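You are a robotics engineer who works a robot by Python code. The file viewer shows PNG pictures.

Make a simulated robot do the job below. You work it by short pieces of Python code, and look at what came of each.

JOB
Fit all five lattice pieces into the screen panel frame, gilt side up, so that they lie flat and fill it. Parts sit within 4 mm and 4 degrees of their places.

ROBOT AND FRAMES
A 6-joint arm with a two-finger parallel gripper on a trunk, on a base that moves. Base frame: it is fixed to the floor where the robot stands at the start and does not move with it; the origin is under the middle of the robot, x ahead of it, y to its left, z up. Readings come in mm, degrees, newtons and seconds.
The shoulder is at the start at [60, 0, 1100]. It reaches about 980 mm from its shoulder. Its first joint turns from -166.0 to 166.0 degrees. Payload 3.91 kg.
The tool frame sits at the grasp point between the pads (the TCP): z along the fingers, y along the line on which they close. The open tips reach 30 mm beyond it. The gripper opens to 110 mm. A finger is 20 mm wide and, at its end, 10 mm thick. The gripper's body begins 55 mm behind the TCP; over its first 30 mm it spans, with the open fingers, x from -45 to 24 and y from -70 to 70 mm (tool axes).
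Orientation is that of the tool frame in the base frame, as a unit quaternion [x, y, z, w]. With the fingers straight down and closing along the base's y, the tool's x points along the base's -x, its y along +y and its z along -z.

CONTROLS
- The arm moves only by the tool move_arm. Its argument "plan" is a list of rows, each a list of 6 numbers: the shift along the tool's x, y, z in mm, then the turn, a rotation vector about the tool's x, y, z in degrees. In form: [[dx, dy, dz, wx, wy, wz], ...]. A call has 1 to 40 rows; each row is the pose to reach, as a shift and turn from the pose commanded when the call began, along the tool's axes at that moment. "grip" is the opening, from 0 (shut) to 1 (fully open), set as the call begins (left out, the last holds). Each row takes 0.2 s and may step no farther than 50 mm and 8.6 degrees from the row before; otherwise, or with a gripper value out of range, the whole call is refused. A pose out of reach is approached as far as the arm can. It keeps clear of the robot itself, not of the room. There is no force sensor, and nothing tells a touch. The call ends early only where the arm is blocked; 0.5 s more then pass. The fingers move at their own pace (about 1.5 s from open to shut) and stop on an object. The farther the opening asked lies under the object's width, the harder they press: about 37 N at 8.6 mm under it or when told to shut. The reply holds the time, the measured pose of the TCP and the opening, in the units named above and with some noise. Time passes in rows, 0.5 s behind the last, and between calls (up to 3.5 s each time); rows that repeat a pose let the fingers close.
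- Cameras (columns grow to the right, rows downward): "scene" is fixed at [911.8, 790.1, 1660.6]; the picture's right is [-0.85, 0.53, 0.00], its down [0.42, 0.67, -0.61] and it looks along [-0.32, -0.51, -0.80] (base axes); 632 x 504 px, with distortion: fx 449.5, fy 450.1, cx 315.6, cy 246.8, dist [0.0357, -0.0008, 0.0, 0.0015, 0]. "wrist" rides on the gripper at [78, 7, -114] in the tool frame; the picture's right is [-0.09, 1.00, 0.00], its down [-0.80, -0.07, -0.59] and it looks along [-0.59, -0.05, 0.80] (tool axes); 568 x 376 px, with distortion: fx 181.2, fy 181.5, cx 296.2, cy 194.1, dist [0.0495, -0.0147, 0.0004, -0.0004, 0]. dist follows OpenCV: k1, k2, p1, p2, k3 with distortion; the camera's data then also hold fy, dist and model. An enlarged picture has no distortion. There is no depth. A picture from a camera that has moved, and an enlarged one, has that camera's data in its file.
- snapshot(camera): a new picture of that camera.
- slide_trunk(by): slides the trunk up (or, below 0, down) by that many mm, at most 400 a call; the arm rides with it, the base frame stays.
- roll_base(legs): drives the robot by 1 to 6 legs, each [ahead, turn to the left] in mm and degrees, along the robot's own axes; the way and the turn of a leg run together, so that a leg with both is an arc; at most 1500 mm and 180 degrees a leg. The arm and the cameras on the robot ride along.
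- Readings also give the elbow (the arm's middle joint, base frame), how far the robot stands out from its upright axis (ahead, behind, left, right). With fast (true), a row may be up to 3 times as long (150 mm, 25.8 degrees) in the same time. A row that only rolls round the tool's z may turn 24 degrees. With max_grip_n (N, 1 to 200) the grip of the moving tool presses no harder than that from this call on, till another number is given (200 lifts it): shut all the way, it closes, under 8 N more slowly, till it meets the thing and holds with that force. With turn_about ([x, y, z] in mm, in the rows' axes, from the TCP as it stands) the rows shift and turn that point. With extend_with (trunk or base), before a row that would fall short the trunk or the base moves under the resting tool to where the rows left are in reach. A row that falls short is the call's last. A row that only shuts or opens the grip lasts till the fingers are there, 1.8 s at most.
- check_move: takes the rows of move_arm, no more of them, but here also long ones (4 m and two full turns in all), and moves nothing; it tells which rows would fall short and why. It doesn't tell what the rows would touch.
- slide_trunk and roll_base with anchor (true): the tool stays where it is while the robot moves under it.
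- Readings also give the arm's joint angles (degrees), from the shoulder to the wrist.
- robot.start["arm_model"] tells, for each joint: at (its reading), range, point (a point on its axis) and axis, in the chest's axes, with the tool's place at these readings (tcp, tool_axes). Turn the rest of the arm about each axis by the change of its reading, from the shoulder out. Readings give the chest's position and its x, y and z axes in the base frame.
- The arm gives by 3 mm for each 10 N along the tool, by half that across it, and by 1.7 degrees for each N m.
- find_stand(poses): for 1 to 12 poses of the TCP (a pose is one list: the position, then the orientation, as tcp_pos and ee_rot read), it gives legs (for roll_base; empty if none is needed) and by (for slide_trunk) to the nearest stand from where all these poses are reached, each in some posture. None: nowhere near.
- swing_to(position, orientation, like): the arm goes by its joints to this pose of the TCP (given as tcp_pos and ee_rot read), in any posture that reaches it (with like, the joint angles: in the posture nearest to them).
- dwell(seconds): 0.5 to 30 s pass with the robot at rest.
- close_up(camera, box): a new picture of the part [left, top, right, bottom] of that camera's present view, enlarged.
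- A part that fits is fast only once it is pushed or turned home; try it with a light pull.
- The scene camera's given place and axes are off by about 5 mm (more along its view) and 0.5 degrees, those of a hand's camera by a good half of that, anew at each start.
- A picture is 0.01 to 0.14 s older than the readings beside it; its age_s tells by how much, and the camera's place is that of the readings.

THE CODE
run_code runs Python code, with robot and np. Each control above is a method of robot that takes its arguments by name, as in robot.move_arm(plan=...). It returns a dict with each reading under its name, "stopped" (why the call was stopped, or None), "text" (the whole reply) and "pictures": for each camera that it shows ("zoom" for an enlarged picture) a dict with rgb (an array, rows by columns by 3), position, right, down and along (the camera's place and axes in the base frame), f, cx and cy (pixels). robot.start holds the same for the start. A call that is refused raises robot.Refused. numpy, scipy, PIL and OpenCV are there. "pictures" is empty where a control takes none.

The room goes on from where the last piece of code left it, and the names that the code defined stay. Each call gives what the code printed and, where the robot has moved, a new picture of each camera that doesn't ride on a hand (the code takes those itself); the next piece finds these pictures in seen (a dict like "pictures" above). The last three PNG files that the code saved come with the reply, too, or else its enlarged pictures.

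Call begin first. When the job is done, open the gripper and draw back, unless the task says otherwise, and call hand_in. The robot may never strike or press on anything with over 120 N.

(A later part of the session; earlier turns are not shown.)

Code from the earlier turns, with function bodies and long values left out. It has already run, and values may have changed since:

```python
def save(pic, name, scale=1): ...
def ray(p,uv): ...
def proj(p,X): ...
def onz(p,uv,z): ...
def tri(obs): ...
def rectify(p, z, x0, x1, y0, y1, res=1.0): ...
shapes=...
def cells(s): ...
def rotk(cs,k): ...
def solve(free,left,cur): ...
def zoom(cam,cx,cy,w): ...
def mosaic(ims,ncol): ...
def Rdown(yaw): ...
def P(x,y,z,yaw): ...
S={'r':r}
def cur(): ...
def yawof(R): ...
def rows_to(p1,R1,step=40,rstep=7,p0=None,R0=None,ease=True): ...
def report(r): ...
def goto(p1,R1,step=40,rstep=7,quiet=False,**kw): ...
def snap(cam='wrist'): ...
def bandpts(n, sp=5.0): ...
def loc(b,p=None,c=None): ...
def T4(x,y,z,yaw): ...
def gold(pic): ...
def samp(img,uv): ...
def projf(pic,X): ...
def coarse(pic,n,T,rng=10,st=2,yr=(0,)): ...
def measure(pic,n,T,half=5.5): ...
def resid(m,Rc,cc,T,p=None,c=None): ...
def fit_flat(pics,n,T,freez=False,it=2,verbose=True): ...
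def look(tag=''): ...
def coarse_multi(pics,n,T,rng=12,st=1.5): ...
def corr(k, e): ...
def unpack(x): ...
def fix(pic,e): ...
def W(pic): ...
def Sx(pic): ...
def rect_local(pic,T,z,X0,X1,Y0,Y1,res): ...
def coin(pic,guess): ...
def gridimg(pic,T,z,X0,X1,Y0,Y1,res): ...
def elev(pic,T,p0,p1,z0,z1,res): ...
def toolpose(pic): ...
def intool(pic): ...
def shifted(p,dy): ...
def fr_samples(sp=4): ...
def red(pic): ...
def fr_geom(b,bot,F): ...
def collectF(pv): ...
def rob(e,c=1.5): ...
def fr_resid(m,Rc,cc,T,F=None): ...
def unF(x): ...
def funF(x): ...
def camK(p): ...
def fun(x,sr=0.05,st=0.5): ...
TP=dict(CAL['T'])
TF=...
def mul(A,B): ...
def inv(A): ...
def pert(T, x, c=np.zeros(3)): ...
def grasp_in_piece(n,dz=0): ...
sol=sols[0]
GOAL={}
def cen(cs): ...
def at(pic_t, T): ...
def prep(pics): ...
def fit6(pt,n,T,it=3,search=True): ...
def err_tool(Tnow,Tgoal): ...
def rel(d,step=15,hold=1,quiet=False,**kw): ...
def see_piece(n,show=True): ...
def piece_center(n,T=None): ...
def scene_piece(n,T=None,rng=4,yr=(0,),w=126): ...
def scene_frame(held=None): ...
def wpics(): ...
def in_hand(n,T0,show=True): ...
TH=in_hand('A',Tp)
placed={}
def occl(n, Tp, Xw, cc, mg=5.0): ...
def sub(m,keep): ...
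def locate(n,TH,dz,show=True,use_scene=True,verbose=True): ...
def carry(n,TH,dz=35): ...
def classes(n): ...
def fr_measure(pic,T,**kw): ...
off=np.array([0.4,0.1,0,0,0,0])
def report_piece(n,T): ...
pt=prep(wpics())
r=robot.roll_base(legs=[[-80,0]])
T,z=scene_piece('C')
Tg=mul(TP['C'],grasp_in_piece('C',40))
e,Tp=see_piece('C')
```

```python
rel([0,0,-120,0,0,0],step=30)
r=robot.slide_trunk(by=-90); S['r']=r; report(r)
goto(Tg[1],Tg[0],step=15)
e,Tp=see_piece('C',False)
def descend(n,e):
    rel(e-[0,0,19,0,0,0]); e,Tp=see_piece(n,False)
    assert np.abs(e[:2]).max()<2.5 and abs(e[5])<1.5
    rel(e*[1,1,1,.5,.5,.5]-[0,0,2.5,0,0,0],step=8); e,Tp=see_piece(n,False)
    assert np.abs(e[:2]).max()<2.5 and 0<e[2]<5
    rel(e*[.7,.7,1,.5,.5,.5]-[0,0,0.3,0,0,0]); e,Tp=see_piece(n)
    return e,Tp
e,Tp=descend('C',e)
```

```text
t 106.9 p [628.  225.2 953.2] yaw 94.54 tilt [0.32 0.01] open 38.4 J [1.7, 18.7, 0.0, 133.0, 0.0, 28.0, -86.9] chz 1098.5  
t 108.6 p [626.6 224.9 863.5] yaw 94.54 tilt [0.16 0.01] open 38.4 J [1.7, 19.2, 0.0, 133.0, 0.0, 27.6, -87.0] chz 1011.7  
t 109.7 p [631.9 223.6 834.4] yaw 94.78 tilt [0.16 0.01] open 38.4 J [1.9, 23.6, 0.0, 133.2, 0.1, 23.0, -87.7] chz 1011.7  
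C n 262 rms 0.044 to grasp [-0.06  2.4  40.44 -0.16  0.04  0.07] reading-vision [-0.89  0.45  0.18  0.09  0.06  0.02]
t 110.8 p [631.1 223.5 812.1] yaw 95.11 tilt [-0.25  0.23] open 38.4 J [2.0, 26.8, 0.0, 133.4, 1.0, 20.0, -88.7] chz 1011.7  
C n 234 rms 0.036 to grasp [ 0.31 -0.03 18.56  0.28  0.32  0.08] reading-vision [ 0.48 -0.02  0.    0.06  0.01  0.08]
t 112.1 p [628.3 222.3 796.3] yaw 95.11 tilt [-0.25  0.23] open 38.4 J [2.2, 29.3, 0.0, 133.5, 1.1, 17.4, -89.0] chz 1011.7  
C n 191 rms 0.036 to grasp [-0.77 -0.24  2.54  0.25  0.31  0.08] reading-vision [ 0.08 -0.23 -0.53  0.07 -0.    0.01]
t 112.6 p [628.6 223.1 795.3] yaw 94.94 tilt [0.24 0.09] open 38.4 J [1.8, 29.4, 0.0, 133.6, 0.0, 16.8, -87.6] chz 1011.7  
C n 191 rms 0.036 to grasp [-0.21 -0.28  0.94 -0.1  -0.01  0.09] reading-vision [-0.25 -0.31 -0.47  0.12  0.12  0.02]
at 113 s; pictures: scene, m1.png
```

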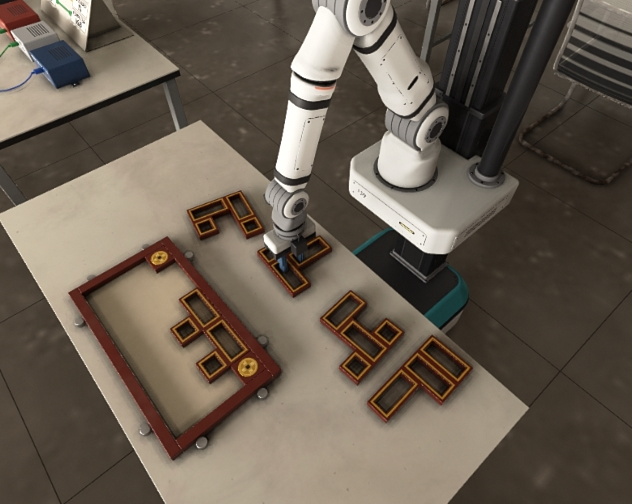

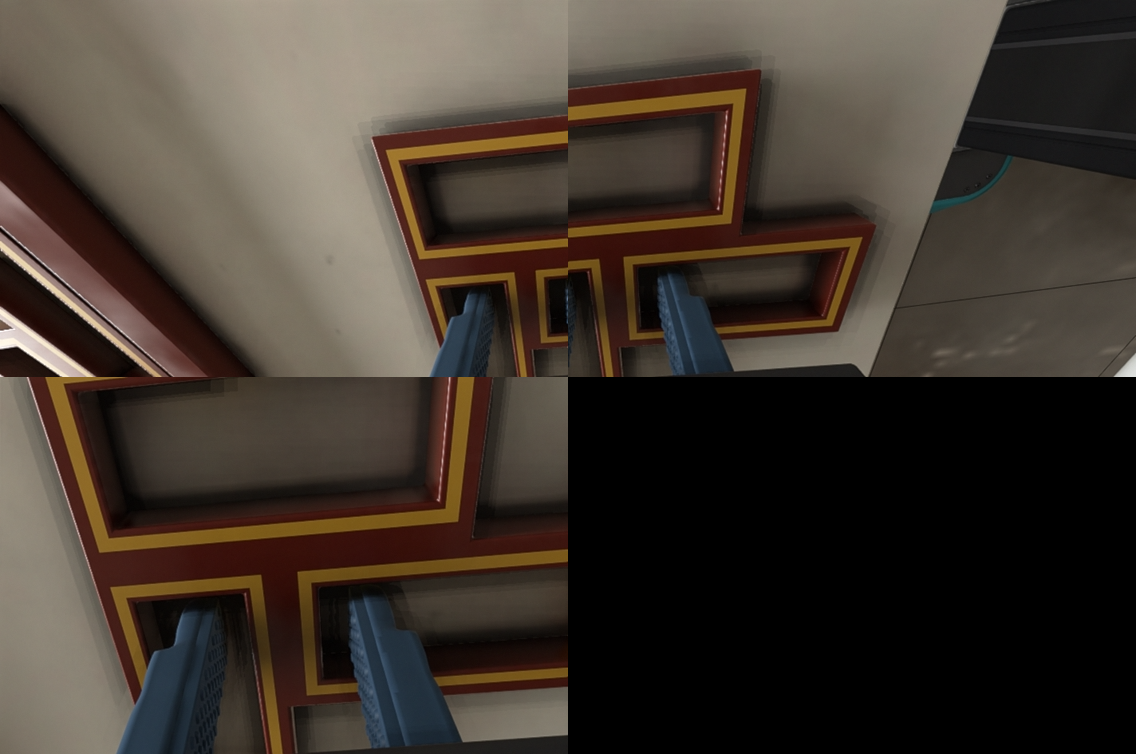

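```python
for n in GOAL: GOAL[n]=(GOAL[n][0],np.r_[GOAL[n][1][:2],0.6])
T,z=scene_piece('A',mul(TF,GOAL['A']),2); placed['A']=T; report_piece('A',T)
rel([0,0,0.6,0,0,0],hold=0)
rel([0]*6,hold=5,grip=0,max_grip_n=40)
e,Tp=see_piece('C',False)
rel([0,0,-35,0,0,0],step=10); TH=in_hand('C',Tp,False)
assert np.abs(err_tool(inv(TH),grasp_in_piece('C'))).max()<2
carry('C',TH,32); e=locate('C',TH,32); classes('C')
```

```text
A moved [-0.49 -0.25  0.  ] yaw 99.13 was 98.93
A lies: dX -0.85..-0.14 dY -0.32..0.03 dZ 0.00..0.00 rot [0.   0.   0.19]
t 113.0 p [629.8 222.7 793.5] yaw 94.94 tilt [0.24 0.09] open 38.4 J [1.8, 29.6, 0.0, 133.6, 0.1, 16.6, -87.6] chz 1011.7  
t 114.8 p [628.7 222.7 792.8] yaw 94.94 tilt [0.24 0.09] open 20.1 J [1.9, 29.6, 0.0, 133.6, 0.1, 16.6, -87.7] chz 1011.7  
C n 190 rms 0.035 to grasp [-0.6  -0.17 -0.41 -0.17  0.04  0.06] reading-vision [ 0.14  0.33  0.01 -0.08 -0.04  0.01]
t 116.3 p [628.2 223.7 827.8] yaw 94.94 tilt [0.24 0.09] open 20.1 J [1.8, 24.3, 0.0, 133.6, 0.1, 21.9, -87.6] chz 1011.7  
C in hand: n 190 rms 0.035 vs nominal [-0.6  -0.17 -0.41 -0.17  0.04  0.06]
t 121.5 p [933.9 132.3 869. ] yaw 8.83 tilt [-0.19 -0.47] open 20.1 J [12.7, 52.0, 0.0, 68.2, -0.6, 59.8, -12.0] chz 1011.7  
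t 122.7 p [933.7 132.  829.9] yaw 8.95 tilt [0.11 0.01] open 20.1 J [12.9, 54.8, 0.0, 69.5, -0.1, 55.5, -12.5] chz 1011.7  
  err [-0.42  0.13  0.46  0.09  0.15 -0.11] | wrist only [-0.36  0.13  0.47  0.09  0.14 -0.09] | {'F': (124, 0.12), 'A': (86, 0.04), 'S': (98, 0.02)}
  corners dX -0.43..-0.13 dY -0.22..0.07 dZ 32.19..32.69 hand [-0.58 -0.16 -0.39 -0.17  0.06  0.05] read-vis [ 0.32  0.42 -0.57 -0.08  0.08  0.09]
{(-1, 0, 1, 0): (34, 0.1), (0, -1, 1, 0): (39, -0.03), (0, 1, 0, 1): (13, 0.01), (1, 0, 2, 0): (11, -0.52)}
{(0, -1, 0, 1): (4, 0.41)}
{(0, 1, 0, 1): (15, 0.15), (1, 0, 2, 0): (8, -0.76)}
at 123 s; pictures: scene, m1.png
```

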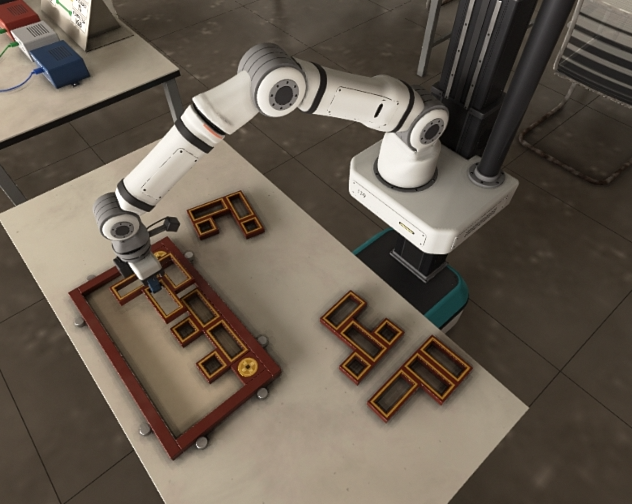

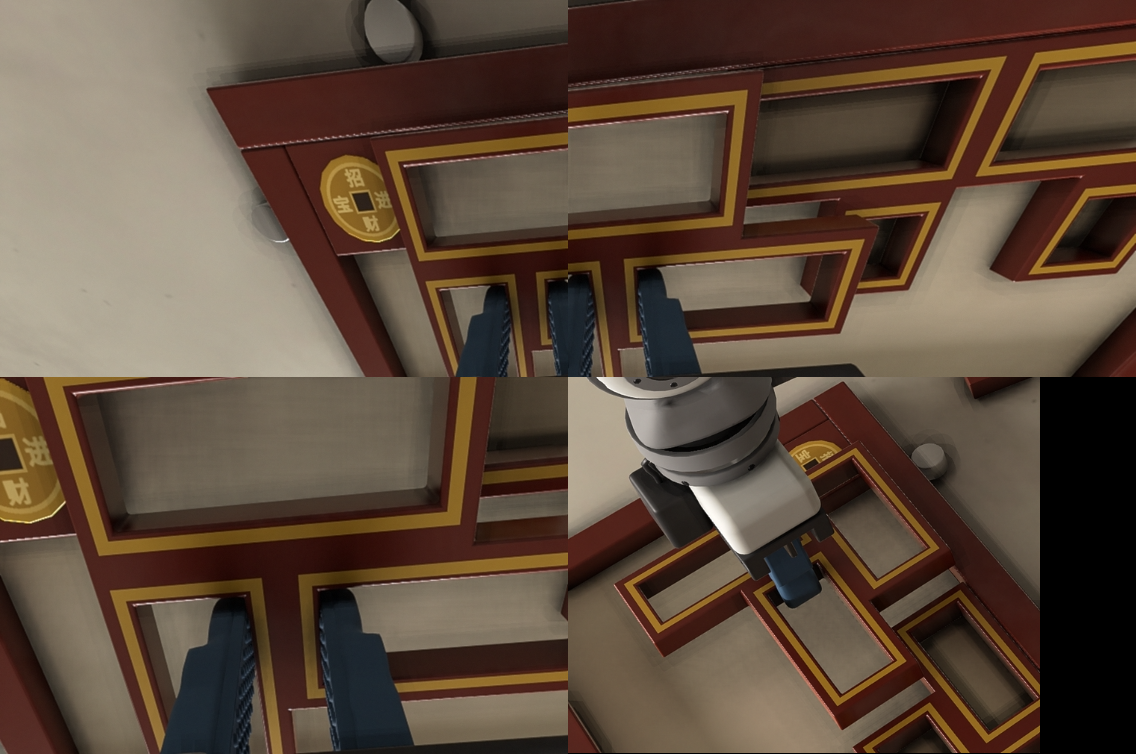

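```python
owner={rc:n for n,(k,pl) in sol.items() for rc in pl}
def disp(n,T,Pf,z=0):
    q=mul(mul(inv(TF),T),inv(GOAL[n])); Pf=np.r_[Pf,z]; return (q[0].apply(Pf)+q[1]-Pf)[:2]
def gaps(n,T,z=-15,show=True):
    out={}
    for r_,c_ in sol[n][1]:
        for dr,dc,name in [(-1,0,'+X'),(1,0,'-X'),(0,-1,'+Y'),(0,1,'-Y')]:
            q=owner.get((r_+dr,c_+dc),'F')
            if q==n or (q!='F' and q not in placed): continue
            nv=np.array([-dr,-dc],float); c0=np.array([-(r_+.5)*52,-(c_+.5)*52])+26*nv
            for s in (-26,26):
                Pf=c0+s*np.array([-nv[1],nv[0]])
                g=1.0-disp(n,T,Pf,z)@nv+(disp(q,placed[q],Pf)@nv if q!='F' else 0)
                if g<out.get(name,(9,))[0]: out[name]=(round(float(g),2),q)
    if show: print('  gaps',out)
    return out
def loc2(n,dz,**kw):
    e=locate(n,S['TH'],dz,**kw); g=gaps(n,mul(S['Tt'],S['TH'])); S['g']=g; S['mg']=min(v[0] for v in g.values()); return e
rel([-0.5,0,14.5,0,0,0],step=5); e=loc2('C',18)
```

```text
t 124.0 p [934.2 130.7 814.7] yaw 8.83 tilt [0.11 0.01] open 20.1 J [12.9, 56.1, 0.0, 69.3, -0.1, 54.4, -12.5] chz 1011.7  
  err [-0.06  0.56  0.16  0.08  0.12 -0.11] | wrist only [ 0.03  0.53  0.18  0.06  0.1  -0.09] | {'F': (117, 0.14), 'A': (70, 0.04), 'S': (98, 0.02)}
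  corners dX -0.10..0.20 dY -0.67..-0.37 dZ 17.94..18.36 hand [-0.58 -0.16 -0.38 -0.17  0.06  0.05] read-vis [ 0.11 -0.61  0.46 -0.01  0.08  0.1 ]
  gaps {'-X': (0.91, 'F'), '-Y': (0.53, 'F'), '+Y': (1.05, 'A')}
at 124 s; pictures: scene, m1.png
```

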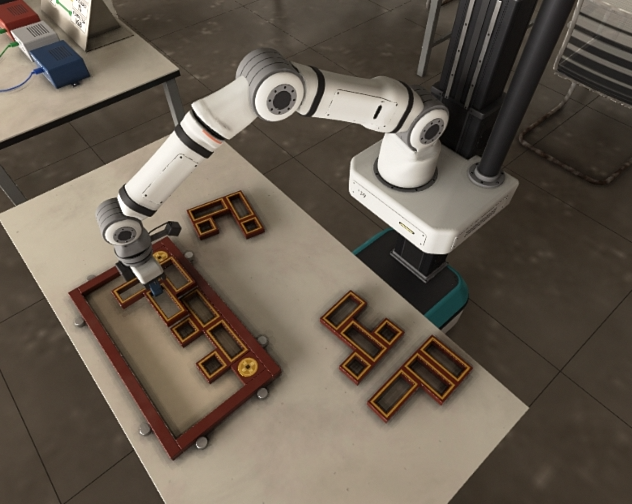

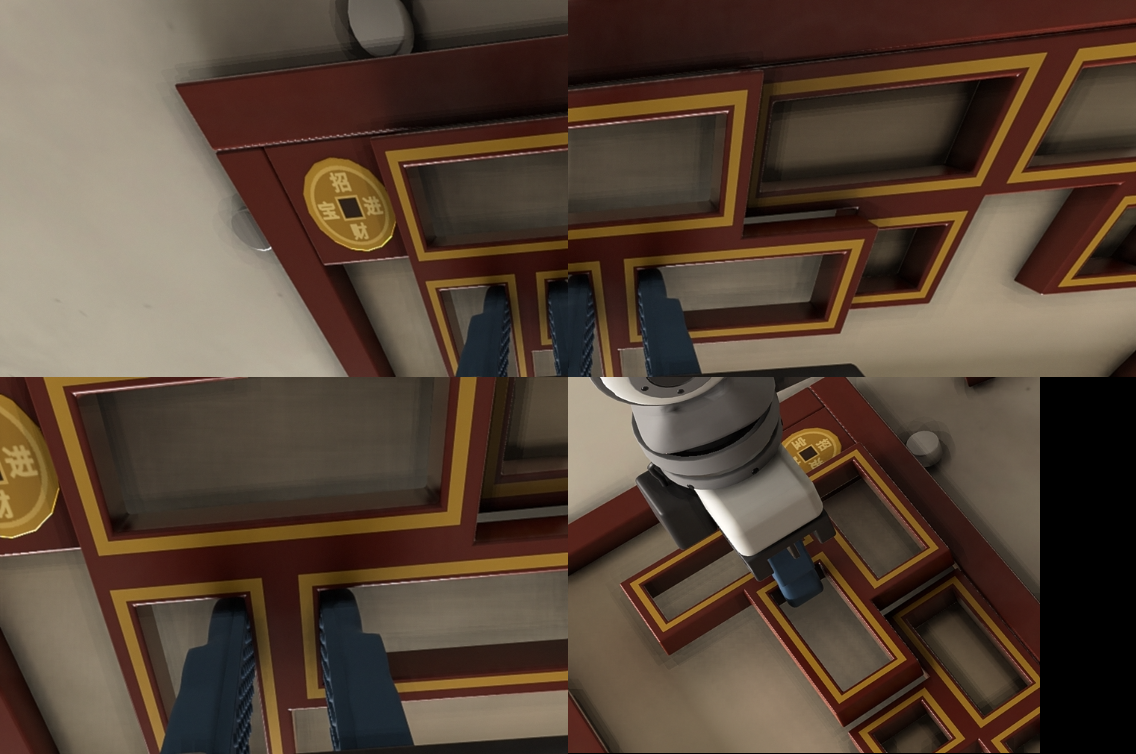

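```python
rel([0,0.25,2,0,0,0]); e=loc2('C',16,show=False)
if S['mg']>0.25:
    rel([0,0,3.5,0,0,0],step=2); e=loc2('C',12.5)
```

```text
t 124.6 p [935.1 132.  813. ] yaw 8.83 tilt [0.11 0.01] open 20.1 J [12.8, 56.2, 0.0, 69.5, -0.1, 54.1, -12.4] chz 1011.7  
  err [-0.11  0.39  0.01  0.1   0.1  -0.06] | wrist only [-0.24  0.21 -0.04  0.07  0.12 -0.1 ] | {'F': (118, 0.14), 'A': (68, 0.06), 'S': (98, 0.04)}
  corners dX -0.11..0.06 dY -0.42..-0.25 dZ 15.78..16.24 hand [-0.58 -0.16 -0.39 -0.16  0.06  0.05] read-vis [ 0.41  0.13 -0.01 -0.03  0.05  0.18]
  gaps {'-X': (0.89, 'F'), '-Y': (0.69, 'F'), '+Y': (0.93, 'A')}
t 125.7 p [933.6 131.4 810.1] yaw 8.83 tilt [0.11 0.01] open 19.9 J [12.9, 56.5, 0.0, 69.5, -0.1, 53.8, -12.5] chz 1011.7  
  err [-0.43  0.73 -0.16  0.06  0.13 -0.09] | wrist only [-0.32  0.72 -0.13  0.05  0.11 -0.06] | {'F': (118, 0.14), 'A': (66, 0.04), 'S': (98, 0.02)}
  corners dX -0.44..-0.18 dY -0.82..-0.57 dZ 12.11..12.52 hand [-0.58 -0.16 -0.38 -0.16  0.06  0.05] read-vis [-0.73 -0.09 -0.18 -0.02  0.08  0.03]
  gaps {'-X': (0.56, 'F'), '-Y': (0.35, 'F'), '+Y': (1.25, 'A')}
at 126 s; pictures: scene, m1.png
```

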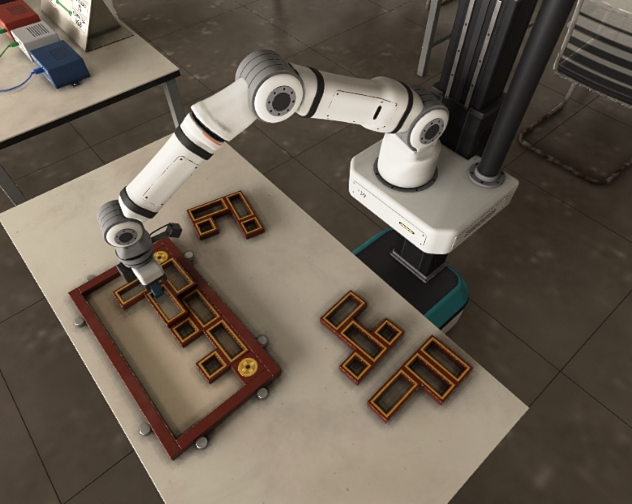

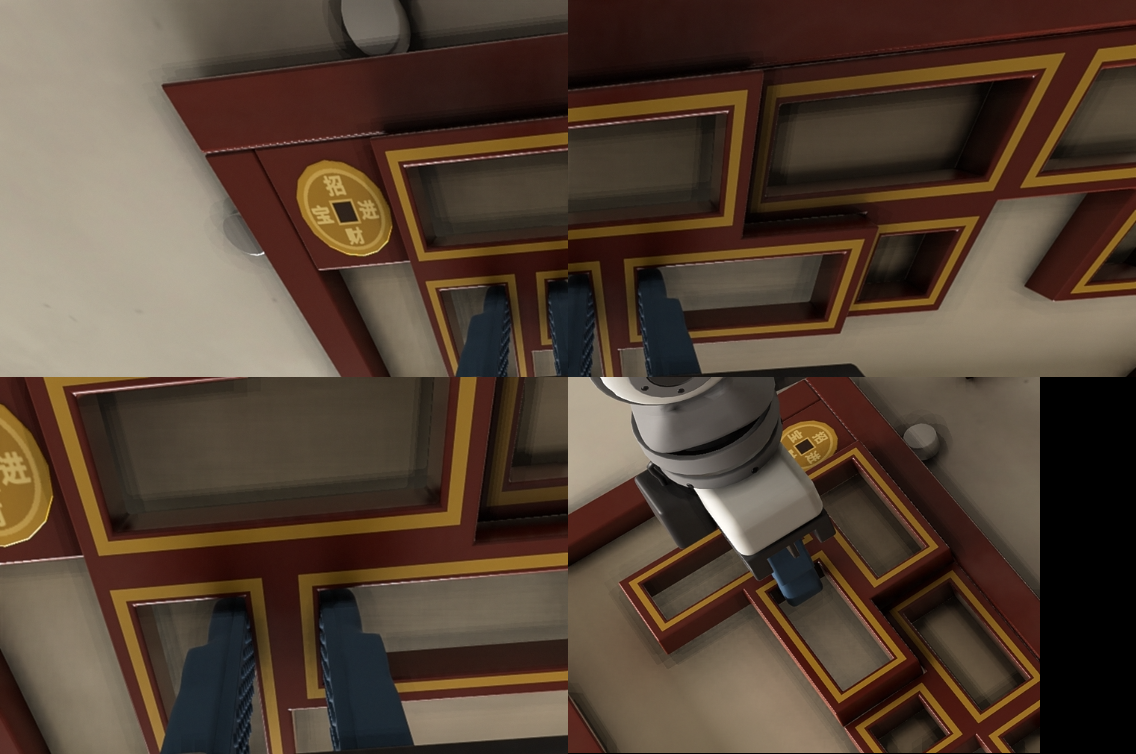

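```python
rel([0,0.6,6,0,0,0],step=3); e=loc2('C',6.3,show=False)
rel([.6*(e[0]+.4),.6*e[1],4.8+e[2],0,0,0],step=3); e=loc2('C',1.5)
```

```text
t 127.0 p [934.  132.5 803.2] yaw 8.95 tilt [0. 0.] open 19.9 J [12.8, 57.0, 0.0, 69.4, -0.1, 53.4, -12.4] chz 1011.7  
  err [ 0.14 -0.56  0.57  0.04  0.13 -0.08] | wrist only [ 0.31 -0.66  0.6  -0.01  0.15 -0.05] | {'F': (112, 0.12), 'A': (65, 0.09), 'S': (97, 0.05)}
  corners dX 0.15..0.37 dY 0.47..0.69 dZ 6.66..7.06 hand [-0.58 -0.16 -0.39 -0.16  0.06  0.04] read-vis [ 0.26 -0.15 -1.02  0.02  0.05 -0.01]
  gaps {'-X': (1.15, 'F'), '-Y': (1.62, 'F'), '+Y': (-0.01, 'A')}
t 128.1 p [934.6 132.4 798. ] yaw 8.83 tilt [0. 0.] open 19.9 J [12.8, 57.5, 0.0, 69.5, -0.1, 52.8, -12.4] chz 1011.7  
  err [-0.31 -0.4  -0.71  0.06  0.07 -0.12] | wrist only [-0.1  -0.37 -0.69  0.04  0.06 -0.06] | {'F': (109, 0.11), 'A': (85, 0.12), 'S': (93, 0.06)}
  corners dX -0.38..-0.04 dY 0.27..0.60 dZ 0.63..0.93 hand [-0.58 -0.15 -0.39 -0.15  0.05  0.04] read-vis [ 0.55 -0.09 -0.86  0.02  0.08 -0.01]
  gaps {'-X': (0.63, 'F'), '-Y': (1.49, 'F'), '+Y': (0.08, 'A')}
at 128 s; pictures: scene, m1.png
```

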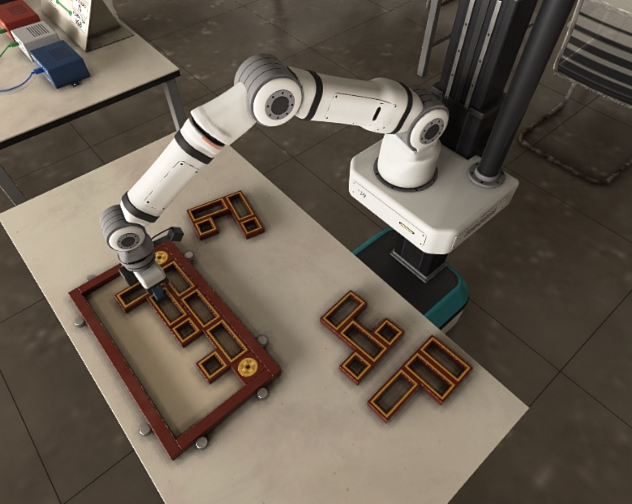

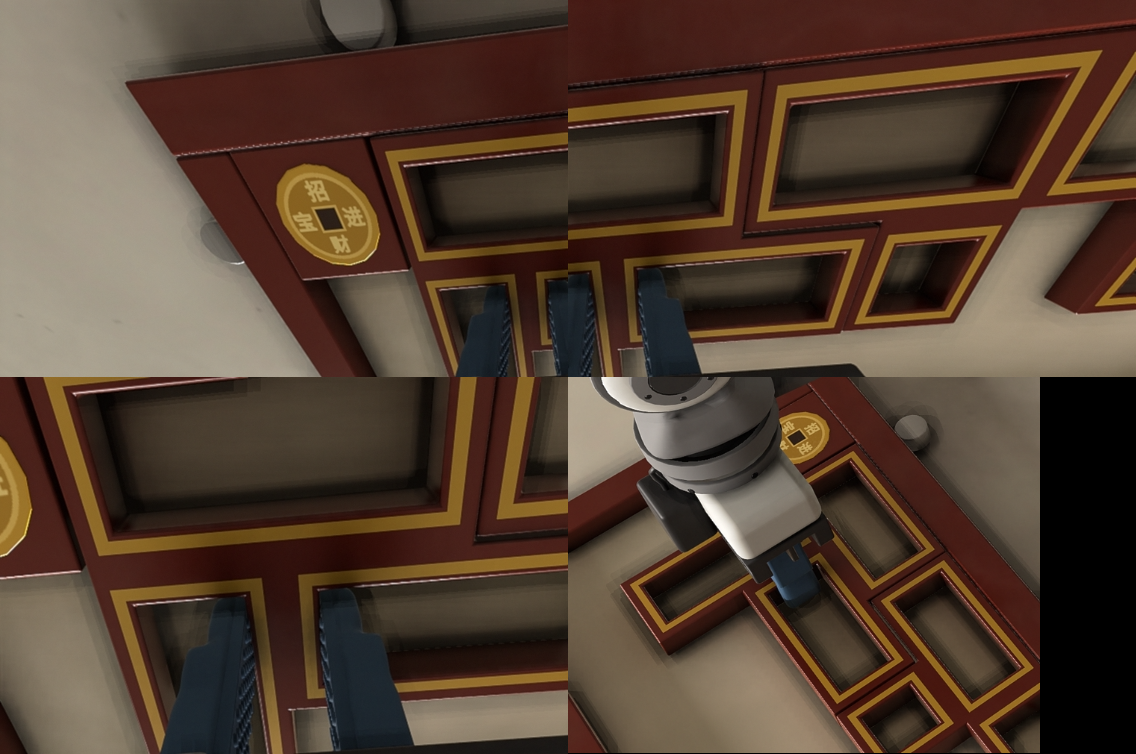

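```python
rel([0.1,-0.15,0.9,0,0,0]); e=loc2('C',0,show=False)
def release(n):
    rel([0]*6,hold=3,grip=34/110)
    pt=prep(wpics()); Tp,cnt,rms=fit6(pt,n,S['TH']); print('after opening',err_tool(S['TH'],Tp).round(2))
    rel([0,0,-25,0,0,0],step=8); rel([0,0,-50,0,0,0],step=25)
    placed[n]=mul(TF,GOAL[n])
def remeasure():
    for q in placed:
        T,z=scene_piece(q,mul(TF,GOAL[q]),2); placed[q]=T; report_piece(q,T)
    save(zoom('scene',176,348,290),'m2.png',2)
release('C')
Tg=mul(TP['D'],grasp_in_piece('D',40)); goto([720,120,880],Rdown(10),grip=38/110)
remeasure(); zs=scene_frame()
for n in 'BDE': scene_piece(n)
```

```text
t 128.6 p [933.9 134.1 797. ] yaw 8.83 tilt [0. 0.] open 19.9 J [12.8, 57.6, 0.0, 69.4, -0.1, 52.9, -12.3] chz 1011.7  
  err [-0.21 -0.3   0.1   0.04  0.05 -0.14] | wrist only [-0.05 -0.28  0.12  0.02  0.07 -0.1 ] | {'F': (109, 0.09), 'A': (84, 0.1), 'S': (93, 0.05)}
  corners dX -0.30..0.08 dY 0.13..0.51 dZ -0.00..0.19 hand [-0.58 -0.16 -0.39 -0.15  0.06  0.04] read-vis [ 0.45  0.38 -0.87 -0.    0.05  0.04]
  gaps {'-X': (0.7, 'F'), '-Y': (1.39, 'F'), '+Y': (0.17, 'A')}
t 130.0 p [933.8 131.5 797.5] yaw 8.83 tilt [0. 0.] open 34.1 J [12.9, 57.6, 0.0, 69.5, -0.1, 52.8, -12.4] chz 1011.7  
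after opening [-0.31  0.28  0.15 -0.07 -0.06 -0.01]
t 131.5 p [932.6 132.9 822.4] yaw 8.95 tilt [0. 0.] open 34.1 J [12.8, 55.5, 0.0, 69.4, -0.1, 55.0, -12.4] chz 1011.7  
t 132.9 p [933.4 131.9 872.6] yaw 8.95 tilt [0. 0.] open 34.1 J [12.9, 51.6, 0.0, 68.7, -0.1, 59.6, -12.4] chz 1011.7  
t 134.8 p [719.2 119.  879.2] yaw 9.98 tilt [ 0.36 -0.2 ] open 37.8 J [16.1, 25.9, 0.0, 116.8, -0.1, 36.8, -16.7] chz 1011.7  
A moved [-0.58 -0.03  0.  ] yaw 99.02 was 98.93
A lies: dX -0.72..-0.40 dY -0.00..0.16 dZ 0.00..0.00 rot [0.   0.   0.09]
C moved [-0.41 -0.07  0.  ] yaw -81.17 was -81.07
C lies: dX -0.53..-0.25 dY -0.16..0.11 dZ 0.00..0.00 rot [-0.   0.  -0.1]
frame shift [0.05 0.08 0.  ] 307
B moved [-0.05 -0.07 -0.03] yaw -3.66 was -3.69
D moved [-0.01 -0.   -0.02] yaw 14.26 was 14.24
E moved [-0.03 -0.02 -0.04] yaw 11.9 was 11.9
at 135 s; pictures: scene, m2.png
```

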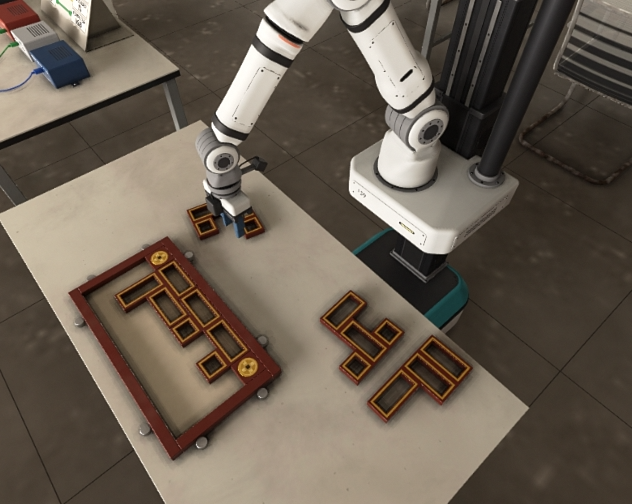

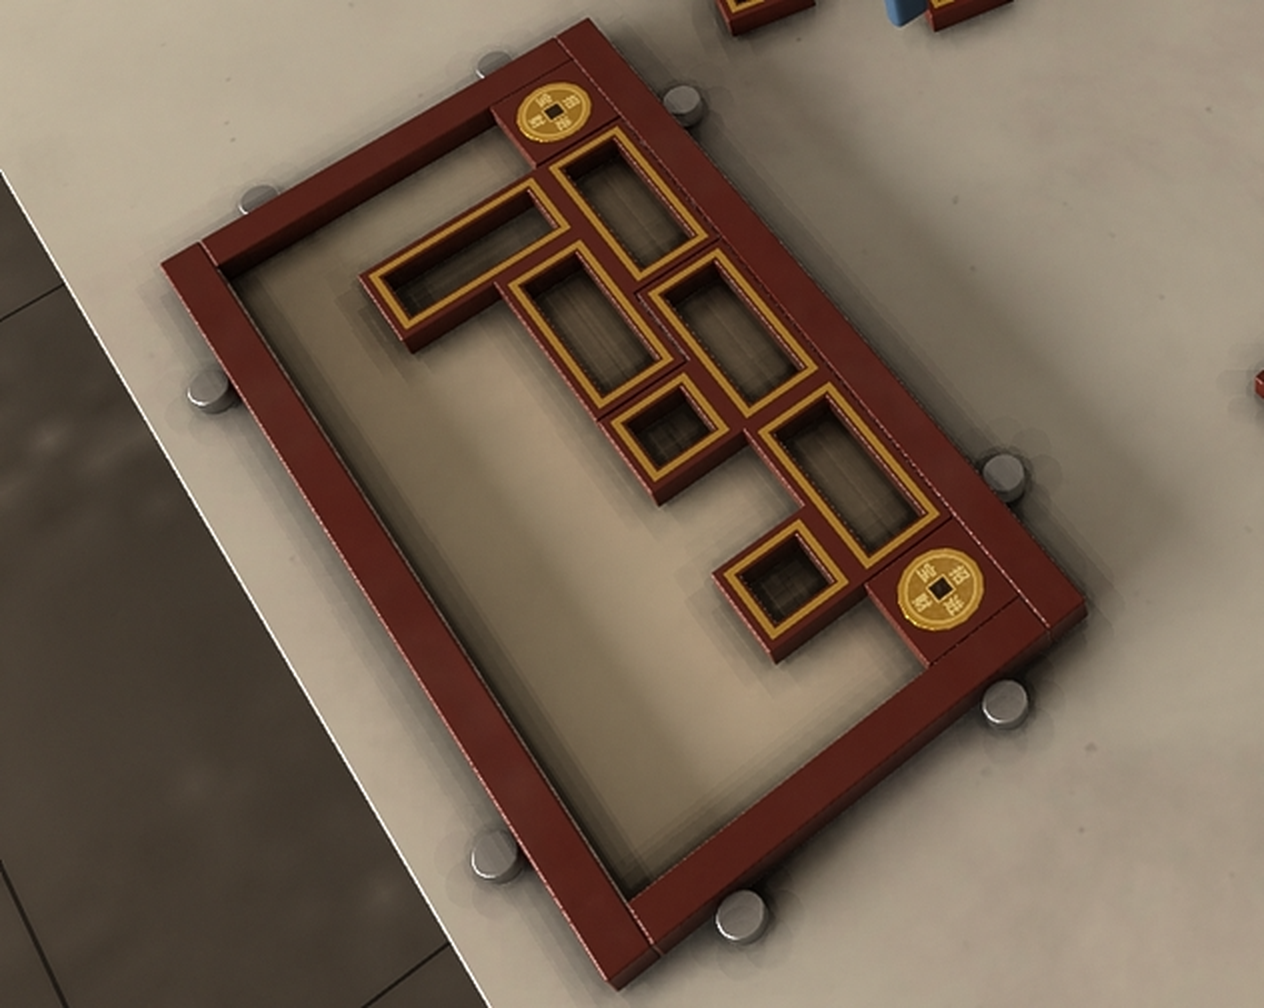

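```python
r=robot.roll_base(legs=[[75,0]]); S['r']=r; print(r['stopped'],r['robot x, y, heading'],r['chest position'])
S['r']=robot.dwell(seconds=1.0)
def approach(n):
    T,z=scene_piece(n); assert np.linalg.norm(T[1]-TP[n][1])<1
    Tg=mul(TP[n],grasp_in_piece(n,40))
    r=goto([Tg[1][0],Tg[1][1],875],Tg[0],step=35,grip=38/110); assert not r['stopped']
    goto(Tg[1],Tg[0],step=20)
    return see_piece(n)
e,Tp=approach('D')
assert np.abs(e[:2]).max()<6
e,Tp=descend('D',e)
```

```text
None [274.0, 178.4, 9.0] [274.7, 177.4, 1011.8]
D moved [-0.01 -0.   -0.02] yaw 14.26 was 14.24
t 140.0 p [617.2 431.5 874. ] yaw 14.25 tilt [0. 0.] open 37.8 J [-31.5, 17.9, 0.0, 132.4, 0.0, 29.7, 26.5] chz 1013.1  
t 141.2 p [615.5 432.6 835. ] yaw 14.14 tilt [-0.01  0.11] open 37.8 J [-31.5, 23.4, 0.0, 133.3, 0.2, 23.3, 26.5] chz 1013.1  
D n 254 rms 0.040 to grasp [-0.63 -0.75 41.54  0.11 -0.01 -0.09] reading-vision [-0.38  0.49  1.22 -0.04  0.    0.  ]
t 142.5 p [616.7 431.6 811.8] yaw 14.14 tilt [-0.01  0.11] open 37.8 J [-31.4, 26.8, 0.0, 133.4, 0.2, 19.8, 26.3] chz 1013.1  
D n 222 rms 0.037 to grasp [-0.07  0.38 18.6   0.1   0.02 -0.08] reading-vision [-0.45  0.2   1.57  0.02  0.04 -0.1 ]
t 143.7 p [616.2 431.5 795.5] yaw 14.14 tilt [-0.01  0.11] open 37.8 J [-31.4, 29.3, 0.0, 133.3, 0.2, 17.3, 26.3] chz 1013.1  
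D n 207 rms 0.032 to grasp [ 0.36 -0.    2.73  0.1   0.04 -0.09] reading-vision [ 1.01 -0.38  0.44  0.03  0.09 -0.05]
t 144.3 p [617.2 431.2 794.6] yaw 14.14 tilt [-0.01  0.11] open 37.8 J [-31.4, 29.6, 0.0, 133.3, 0.2, 17.1, 26.3] chz 1013.1  
D n 207 rms 0.037 to grasp [ 0.23 -0.31  0.89  0.1   0.02 -0.08] reading-vision [-0.27 -0.01 -0.65  0.02  0.1  -0.  ]
at 144 s; pictures: scene, m1.png
```

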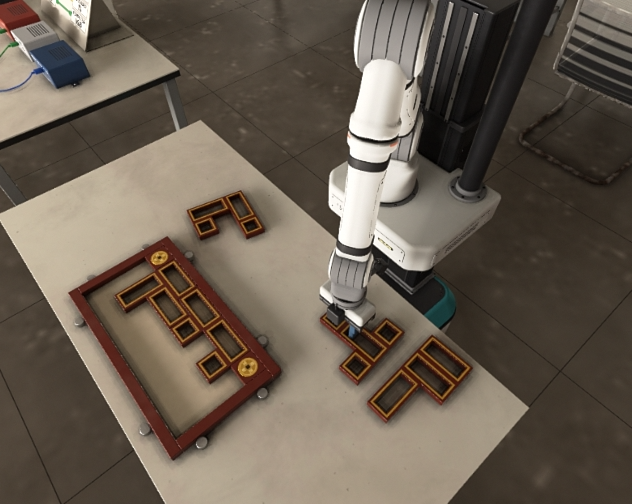

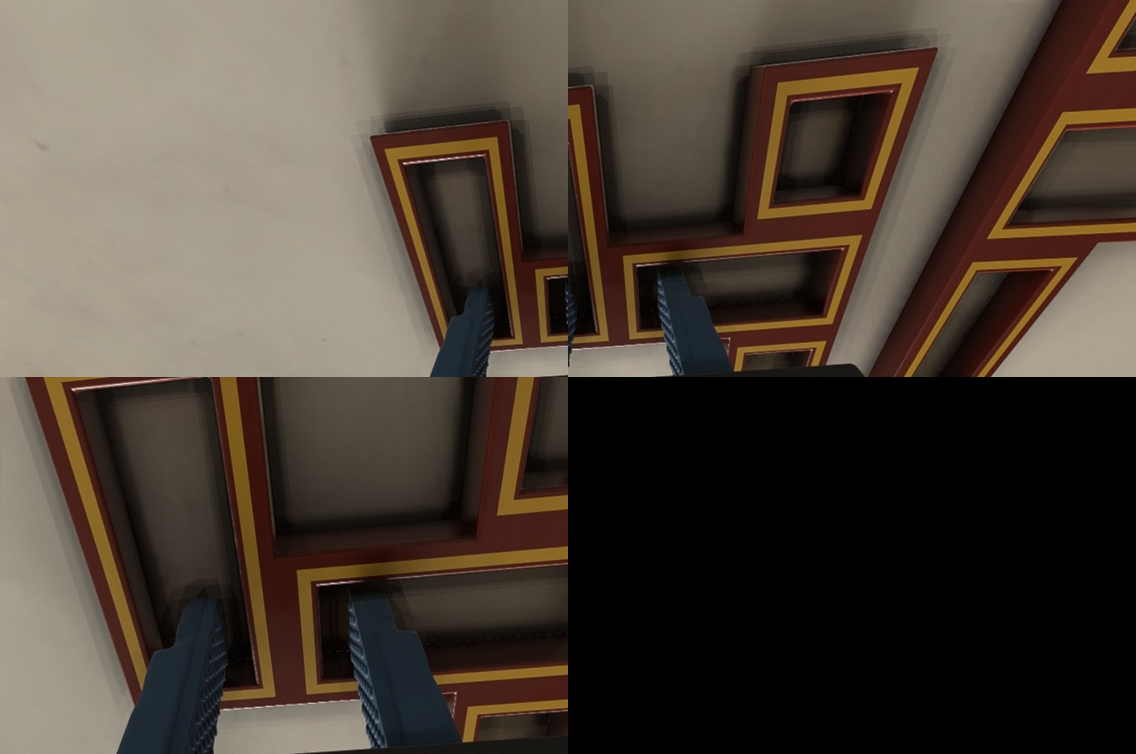

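```python
def grab(n,e):
    rel([0,0,max(e[2]-0.2,0),0,0,0],hold=0,quiet=True)
    rel([0]*6,hold=5,grip=0,max_grip_n=40)
    e,Tp=see_piece(n,False)
    rel([0,0,-35,0,0,0],step=10); TH=in_hand(n,Tp,False); S['TH']=TH
    assert np.abs(err_tool(inv(TH),grasp_in_piece(n))).max()<2
    return TH
TH=grab('D',e)
carry('D',TH,32); e=loc2('D',32); classes('D')
```

```text
t 146.6 p [616.7 432.7 792.1] yaw 14.25 tilt [ 0.27 -0.31] open 20.1 J [-31.7, 29.8, 0.0, 133.4, -1.4, 16.7, 28.1] chz 1013.1  
D n 165 rms 0.036 to grasp [ 0.14 -0.25 -0.83 -0.31  0.37 -0.06] reading-vision [-0.44  1.61  0.18  0.03  0.01 -0.07]
t 148.2 p [616.2 432.1 829.1] yaw 14.14 tilt [ 0.5  -0.28] open 20.1 J [-31.8, 24.3, 0.0, 133.4, -1.3, 22.2, 28.1] chz 1013.1  
D in hand: n 162 rms 0.033 vs nominal [ 0.15 -0.24 -0.84 -0.3   0.36 -0.06]
t 152.7 p [953.3 345.9 868. ] yaw 9.29 tilt [-0.21 -0.25] open 20.1 J [-5.2, 47.1, 0.0, 78.4, -0.2, 54.7, 5.3] chz 1013.1  
t 153.9 p [954.1 344.9 828.4] yaw 8.83 tilt [ 0.59 -0.18] open 20.1 J [-5.2, 50.0, 0.0, 79.7, -0.3, 49.7, 5.9] chz 1013.1  
  err [ 0.88 -0.6  -0.22  0.07  0.31 -0.13] | wrist only [ 0.96 -0.59 -0.33  0.05  0.28 -0.15] | {'F': (17, 0.07), 'A': (72, 0.04), 'C': (103, 0.03), 'S': (94, 0.02)}
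  corners dX 0.95..1.30 dY 0.46..0.81 dZ 31.30..32.34 hand [ 0.13 -0.22 -0.83 -0.26  0.37 -0.04] read-vis [ 0.27 -1.5  -1.08 -0.02  0.14  0.02]
  gaps {'+X': (-0.3, 'F'), '+Y': (0.19, 'F'), '-X': (2.19, 'F'), '-Y': (1.54, 'A')}
{(0, -1, 1, 0): (12, -0.03), (0, 1, 0, 1): (5, 0.17)}
at 154 s; pictures: scene, m1.png
```

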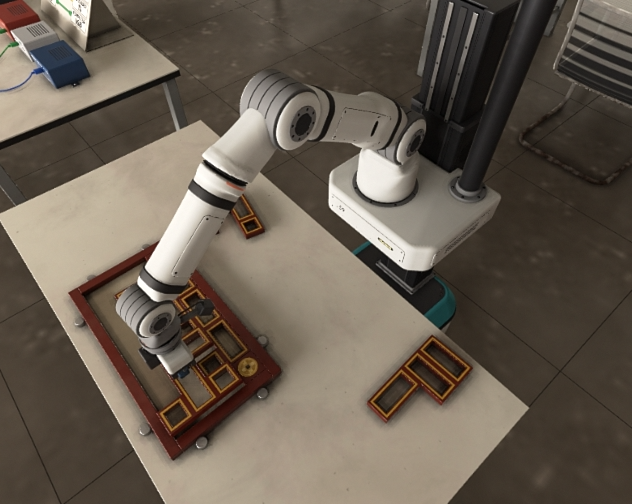

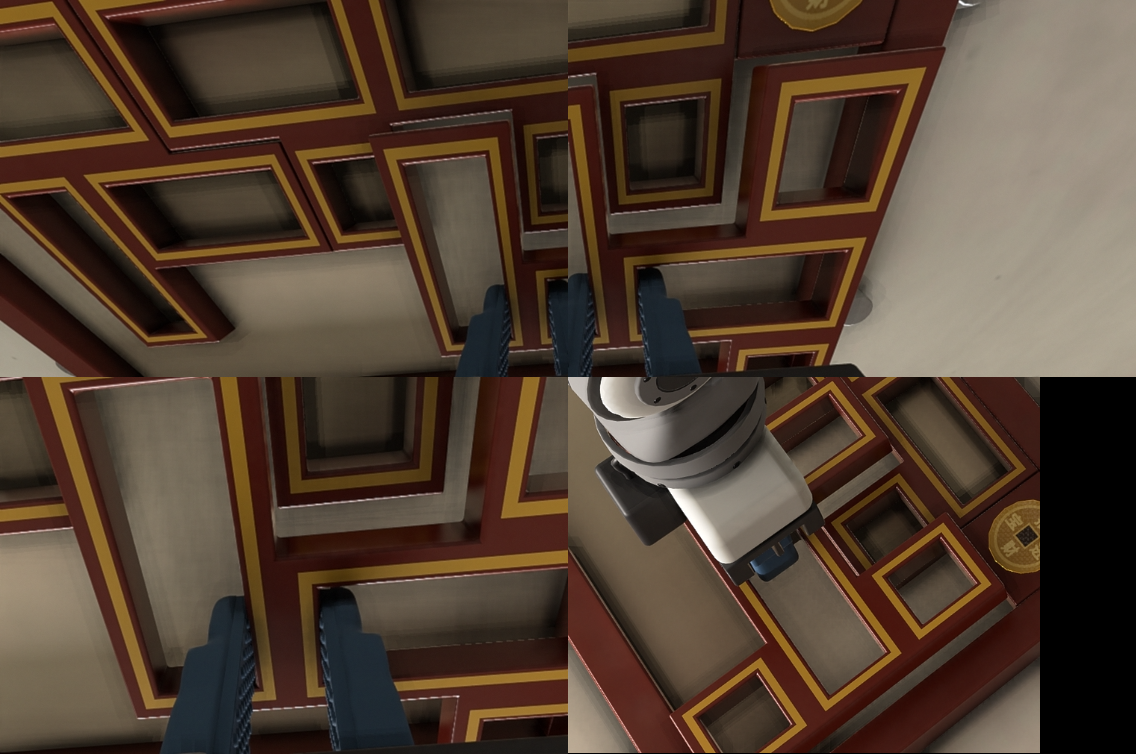

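```python
rel(e*[1,1,1,.5,.5,.5]+[0,0,13,0,0,0],step=5); e=loc2('D',19,show=False)
def trim(n,e,dz0,dz1,need=0.5,off=(0,0),tries=6):
    # small corrections while creeping down from dz0 to dz1
    dz=dz0
    for k in range(tries):
        if S['mg']>=need and dz<=dz1: break
        nz=max(dz1,dz-1.0)
        d=np.r_[0.6*(e[0]+off[0]),0.6*(e[1]+off[1]),0.8*e[2]+dz-nz,0,0,0.5*e[5] if abs(e[5])>0.12 else 0]
        if S['mg']>=need+0.15: d[[0,1,5]]=0
        rel(d,quiet=True); dz=nz; print('cmd',d.round(2)); e=loc2(n,dz)
    return e
e=trim('D',e,19,17)
```

```text
t 155.3 p [952.3 346.1 813.9] yaw 8.83 tilt [ 0.59 -0.18] open 20.1 J [-5.2, 51.0, 0.0, 80.0, -0.3, 48.3, 5.9] chz 1013.1  
  err [-0.09 -0.21  0.17  0.12  0.31 -0.14] | wrist only [-0.03 -0.13  0.21  0.14  0.32 -0.17] | {'F': (50, 0.06), 'A': (56, 0.07), 'C': (94, 0.04), 'S': (95, 0.02)}
  corners dX -0.03..0.35 dY 0.09..0.47 dZ 18.63..19.82 hand [ 0.13 -0.22 -0.81 -0.26  0.37 -0.04] read-vis [ 0.08 -0.68 -1.33  0.03  0.11  0.01]
  gaps {'+X': (0.65, 'F'), '+Y': (0.53, 'F'), '-X': (1.23, 'F'), '-Y': (1.19, 'A')}
cmd [-0.05 -0.12  1.14  0.    0.   -0.07]
  err [ 0.02 -0.15  0.54  0.11  0.31 -0.15] | wrist only [ 0.05 -0.09  0.57  0.13  0.32 -0.17] | {'F': (52, 0.07), 'A': (59, 0.06), 'C': (93, 0.04), 'S': (96, 0.01)}
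  corners dX 0.07..0.47 dY 0.02..0.41 dZ 18.01..19.17 hand [ 0.13 -0.22 -0.81 -0.26  0.37 -0.03] read-vis [-0.45  0.98 -1.02  0.05  0.07  0.  ]
  gaps {'+X': (0.53, 'F'), '+Y': (0.59, 'F'), '-X': (1.34, 'F'), '-Y': (1.13, 'A')}
cmd [ 0.01 -0.09  1.43  0.    0.   -0.07]
  err [-0.17  0.64  0.09  0.12  0.31 -0.14] | wrist only [-0.1   0.7   0.12  0.13  0.31 -0.17] | {'F': (48, 0.07), 'A': (61, 0.06), 'C': (91, 0.04), 'S': (96, 0.02)}
  corners dX -0.11..0.26 dY -0.75..-0.38 dZ 16.55..17.73 hand [ 0.13 -0.22 -0.81 -0.26  0.37 -0.04] read-vis [-0.63  0.7  -1.04  0.06  0.09  0.04]
  gaps {'+X': (0.74, 'F'), '+Y': (1.38, 'F'), '-X': (1.14, 'F'), '-Y': (0.34, 'A')}
cmd [-0.1   0.38  0.07  0.    0.   -0.07]
  err [-0.24  0.66 -0.47  0.12  0.31 -0.15] | wrist only [-0.19  0.71 -0.45  0.13  0.31 -0.17] | {'F': (47, 0.06), 'A': (61, 0.06), 'C': (91, 0.03), 'S': (96, 0.02)}
  corners dX -0.18..0.21 dY -0.79..-0.40 dZ 16.00..17.17 hand [ 0.13 -0.22 -0.81 -0.26  0.37 -0.04] read-vis [-0.63  0.84 -1.7   0.06  0.09  0.03]
  gaps {'+X': (0.79, 'F'), '+Y': (1.4, 'F'), '-X': (1.08, 'F'), '-Y': (0.31, 'A')}
cmd [-0.14  0.4  -0.38  0.    0.   -0.07]
  err [-0.01 -0.69 -0.09  0.11  0.32 -0.15] | wrist only [-0.02 -0.61 -0.03  0.13  0.35 -0.16] | {'F': (46, 0.07), 'A': (66, 0.05), 'C': (91, 0.04), 'S': (96, 0.01)}
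  corners dX 0.05..0.45 dY 0.55..0.96 dZ 16.37..17.55 hand [ 0.13 -0.22 -0.82 -0.25  0.37 -0.04] read-vis [-0.37  0.76 -0.01  0.    0.03 -0.06]
  gaps {'+X': (0.55, 'F'), '+Y': (0.04, 'F'), '-X': (1.32, 'F'), '-Y': (1.66, 'A')}
cmd [-0.01 -0.41 -0.07  0.    0.   -0.07]
  err [-0.02 -0.73 -0.07  0.12  0.32 -0.15] | wrist only [-0.02 -0.68 -0.03  0.13  0.34 -0.16] | {'F': (47, 0.06), 'A': (66, 0.05), 'C': (91, 0.03), 'S': (95, 0.01)}
  corners dX 0.04..0.45 dY 0.60..1.00 dZ 16.38..17.59 hand [ 0.13 -0.22 -0.8  -0.26  0.38 -0.03] read-vis [-0.35  0.55  0.03 -0.01  0.04 -0.05]
  gaps {'+X': (0.55, 'F'), '+Y': (-0.0, 'F'), '-X': (1.32, 'F'), '-Y': (1.71, 'A')}
cmd [-0.01 -0.44 -0.06  0.    0.   -0.08]
  err [-0.51 -0.02  0.29  0.05  0.31  0.36] | wrist only [-0.51  0.11  0.37  0.09  0.35  0.35] | {'F': (48, 0.04), 'A': (61, 0.06), 'C': (91, 0.03), 'S': (95, 0.02)}
  corners dX -1.00..0.00 dY -0.46..0.54 dZ 16.81..17.80 hand [ 0.13 -0.21 -0.82 -0.24  0.37 -0.03] read-vis [-0.31  1.07 -1.55 -0.1   0.01 -0.01]
  gaps {'+X': (1.66, 'F'), '+Y': (0.46, 'F'), '-X': (0.01, 'F'), '-Y': (0.47, 'A')}
at 158 s; pictures: scene, m1.png
```

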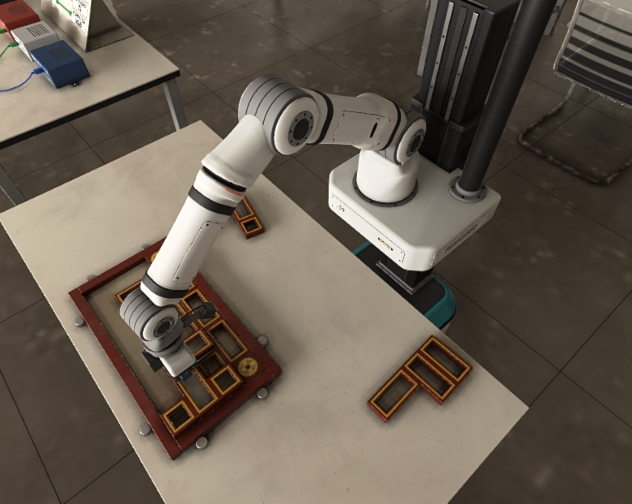

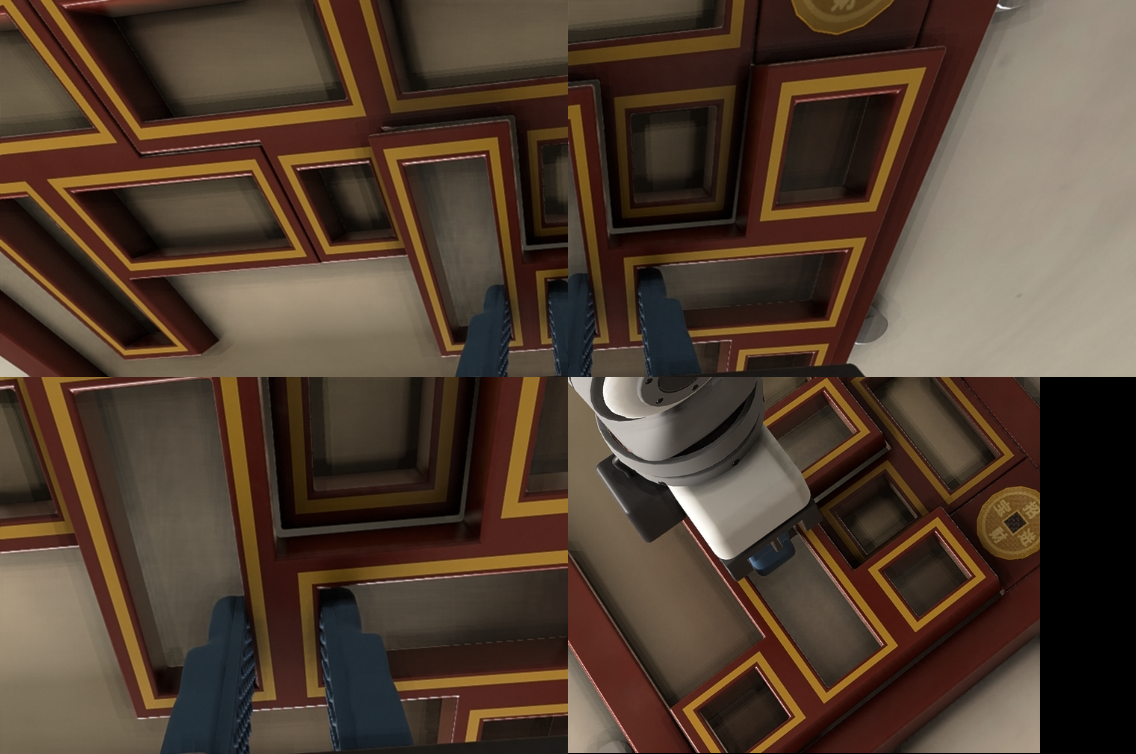

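```python
d=np.array([0,0,0,0,0,0.33]); rel(d,quiet=True); print('cmd',d); e=loc2('D',17,show=False)
if abs(e[5])>0.25:
    d=np.array([0,0,0,0,0,0.08]); rel(d,quiet=True); print('cmd',d); e=loc2('D',17,show=False)
```

```text
cmd [0.   0.   0.   0.   0.   0.33]
  err [-0.01  0.01 -0.09 -0.01  0.3  -0.16] | wrist only [-0.02  0.01 -0.08 -0.    0.31 -0.17] | {'F': (48, 0.07), 'A': (61, 0.05), 'C': (91, 0.04), 'S': (94, 0.02)}
  corners dX 0.02..0.46 dY -0.23..0.21 dZ 16.49..17.32 hand [ 0.13 -0.21 -0.82 -0.24  0.37 -0.03] read-vis [-0.    0.81 -0.25  0.02  0.08 -0.04]
  gaps {'+X': (0.54, 'F'), '+Y': (0.8, 'F'), '-X': (1.32, 'F'), '-Y': (0.9, 'A')}
at 159 s; pictures: scene, 411_zoom.png, 412_zoom.png, 413_zoom.png
```

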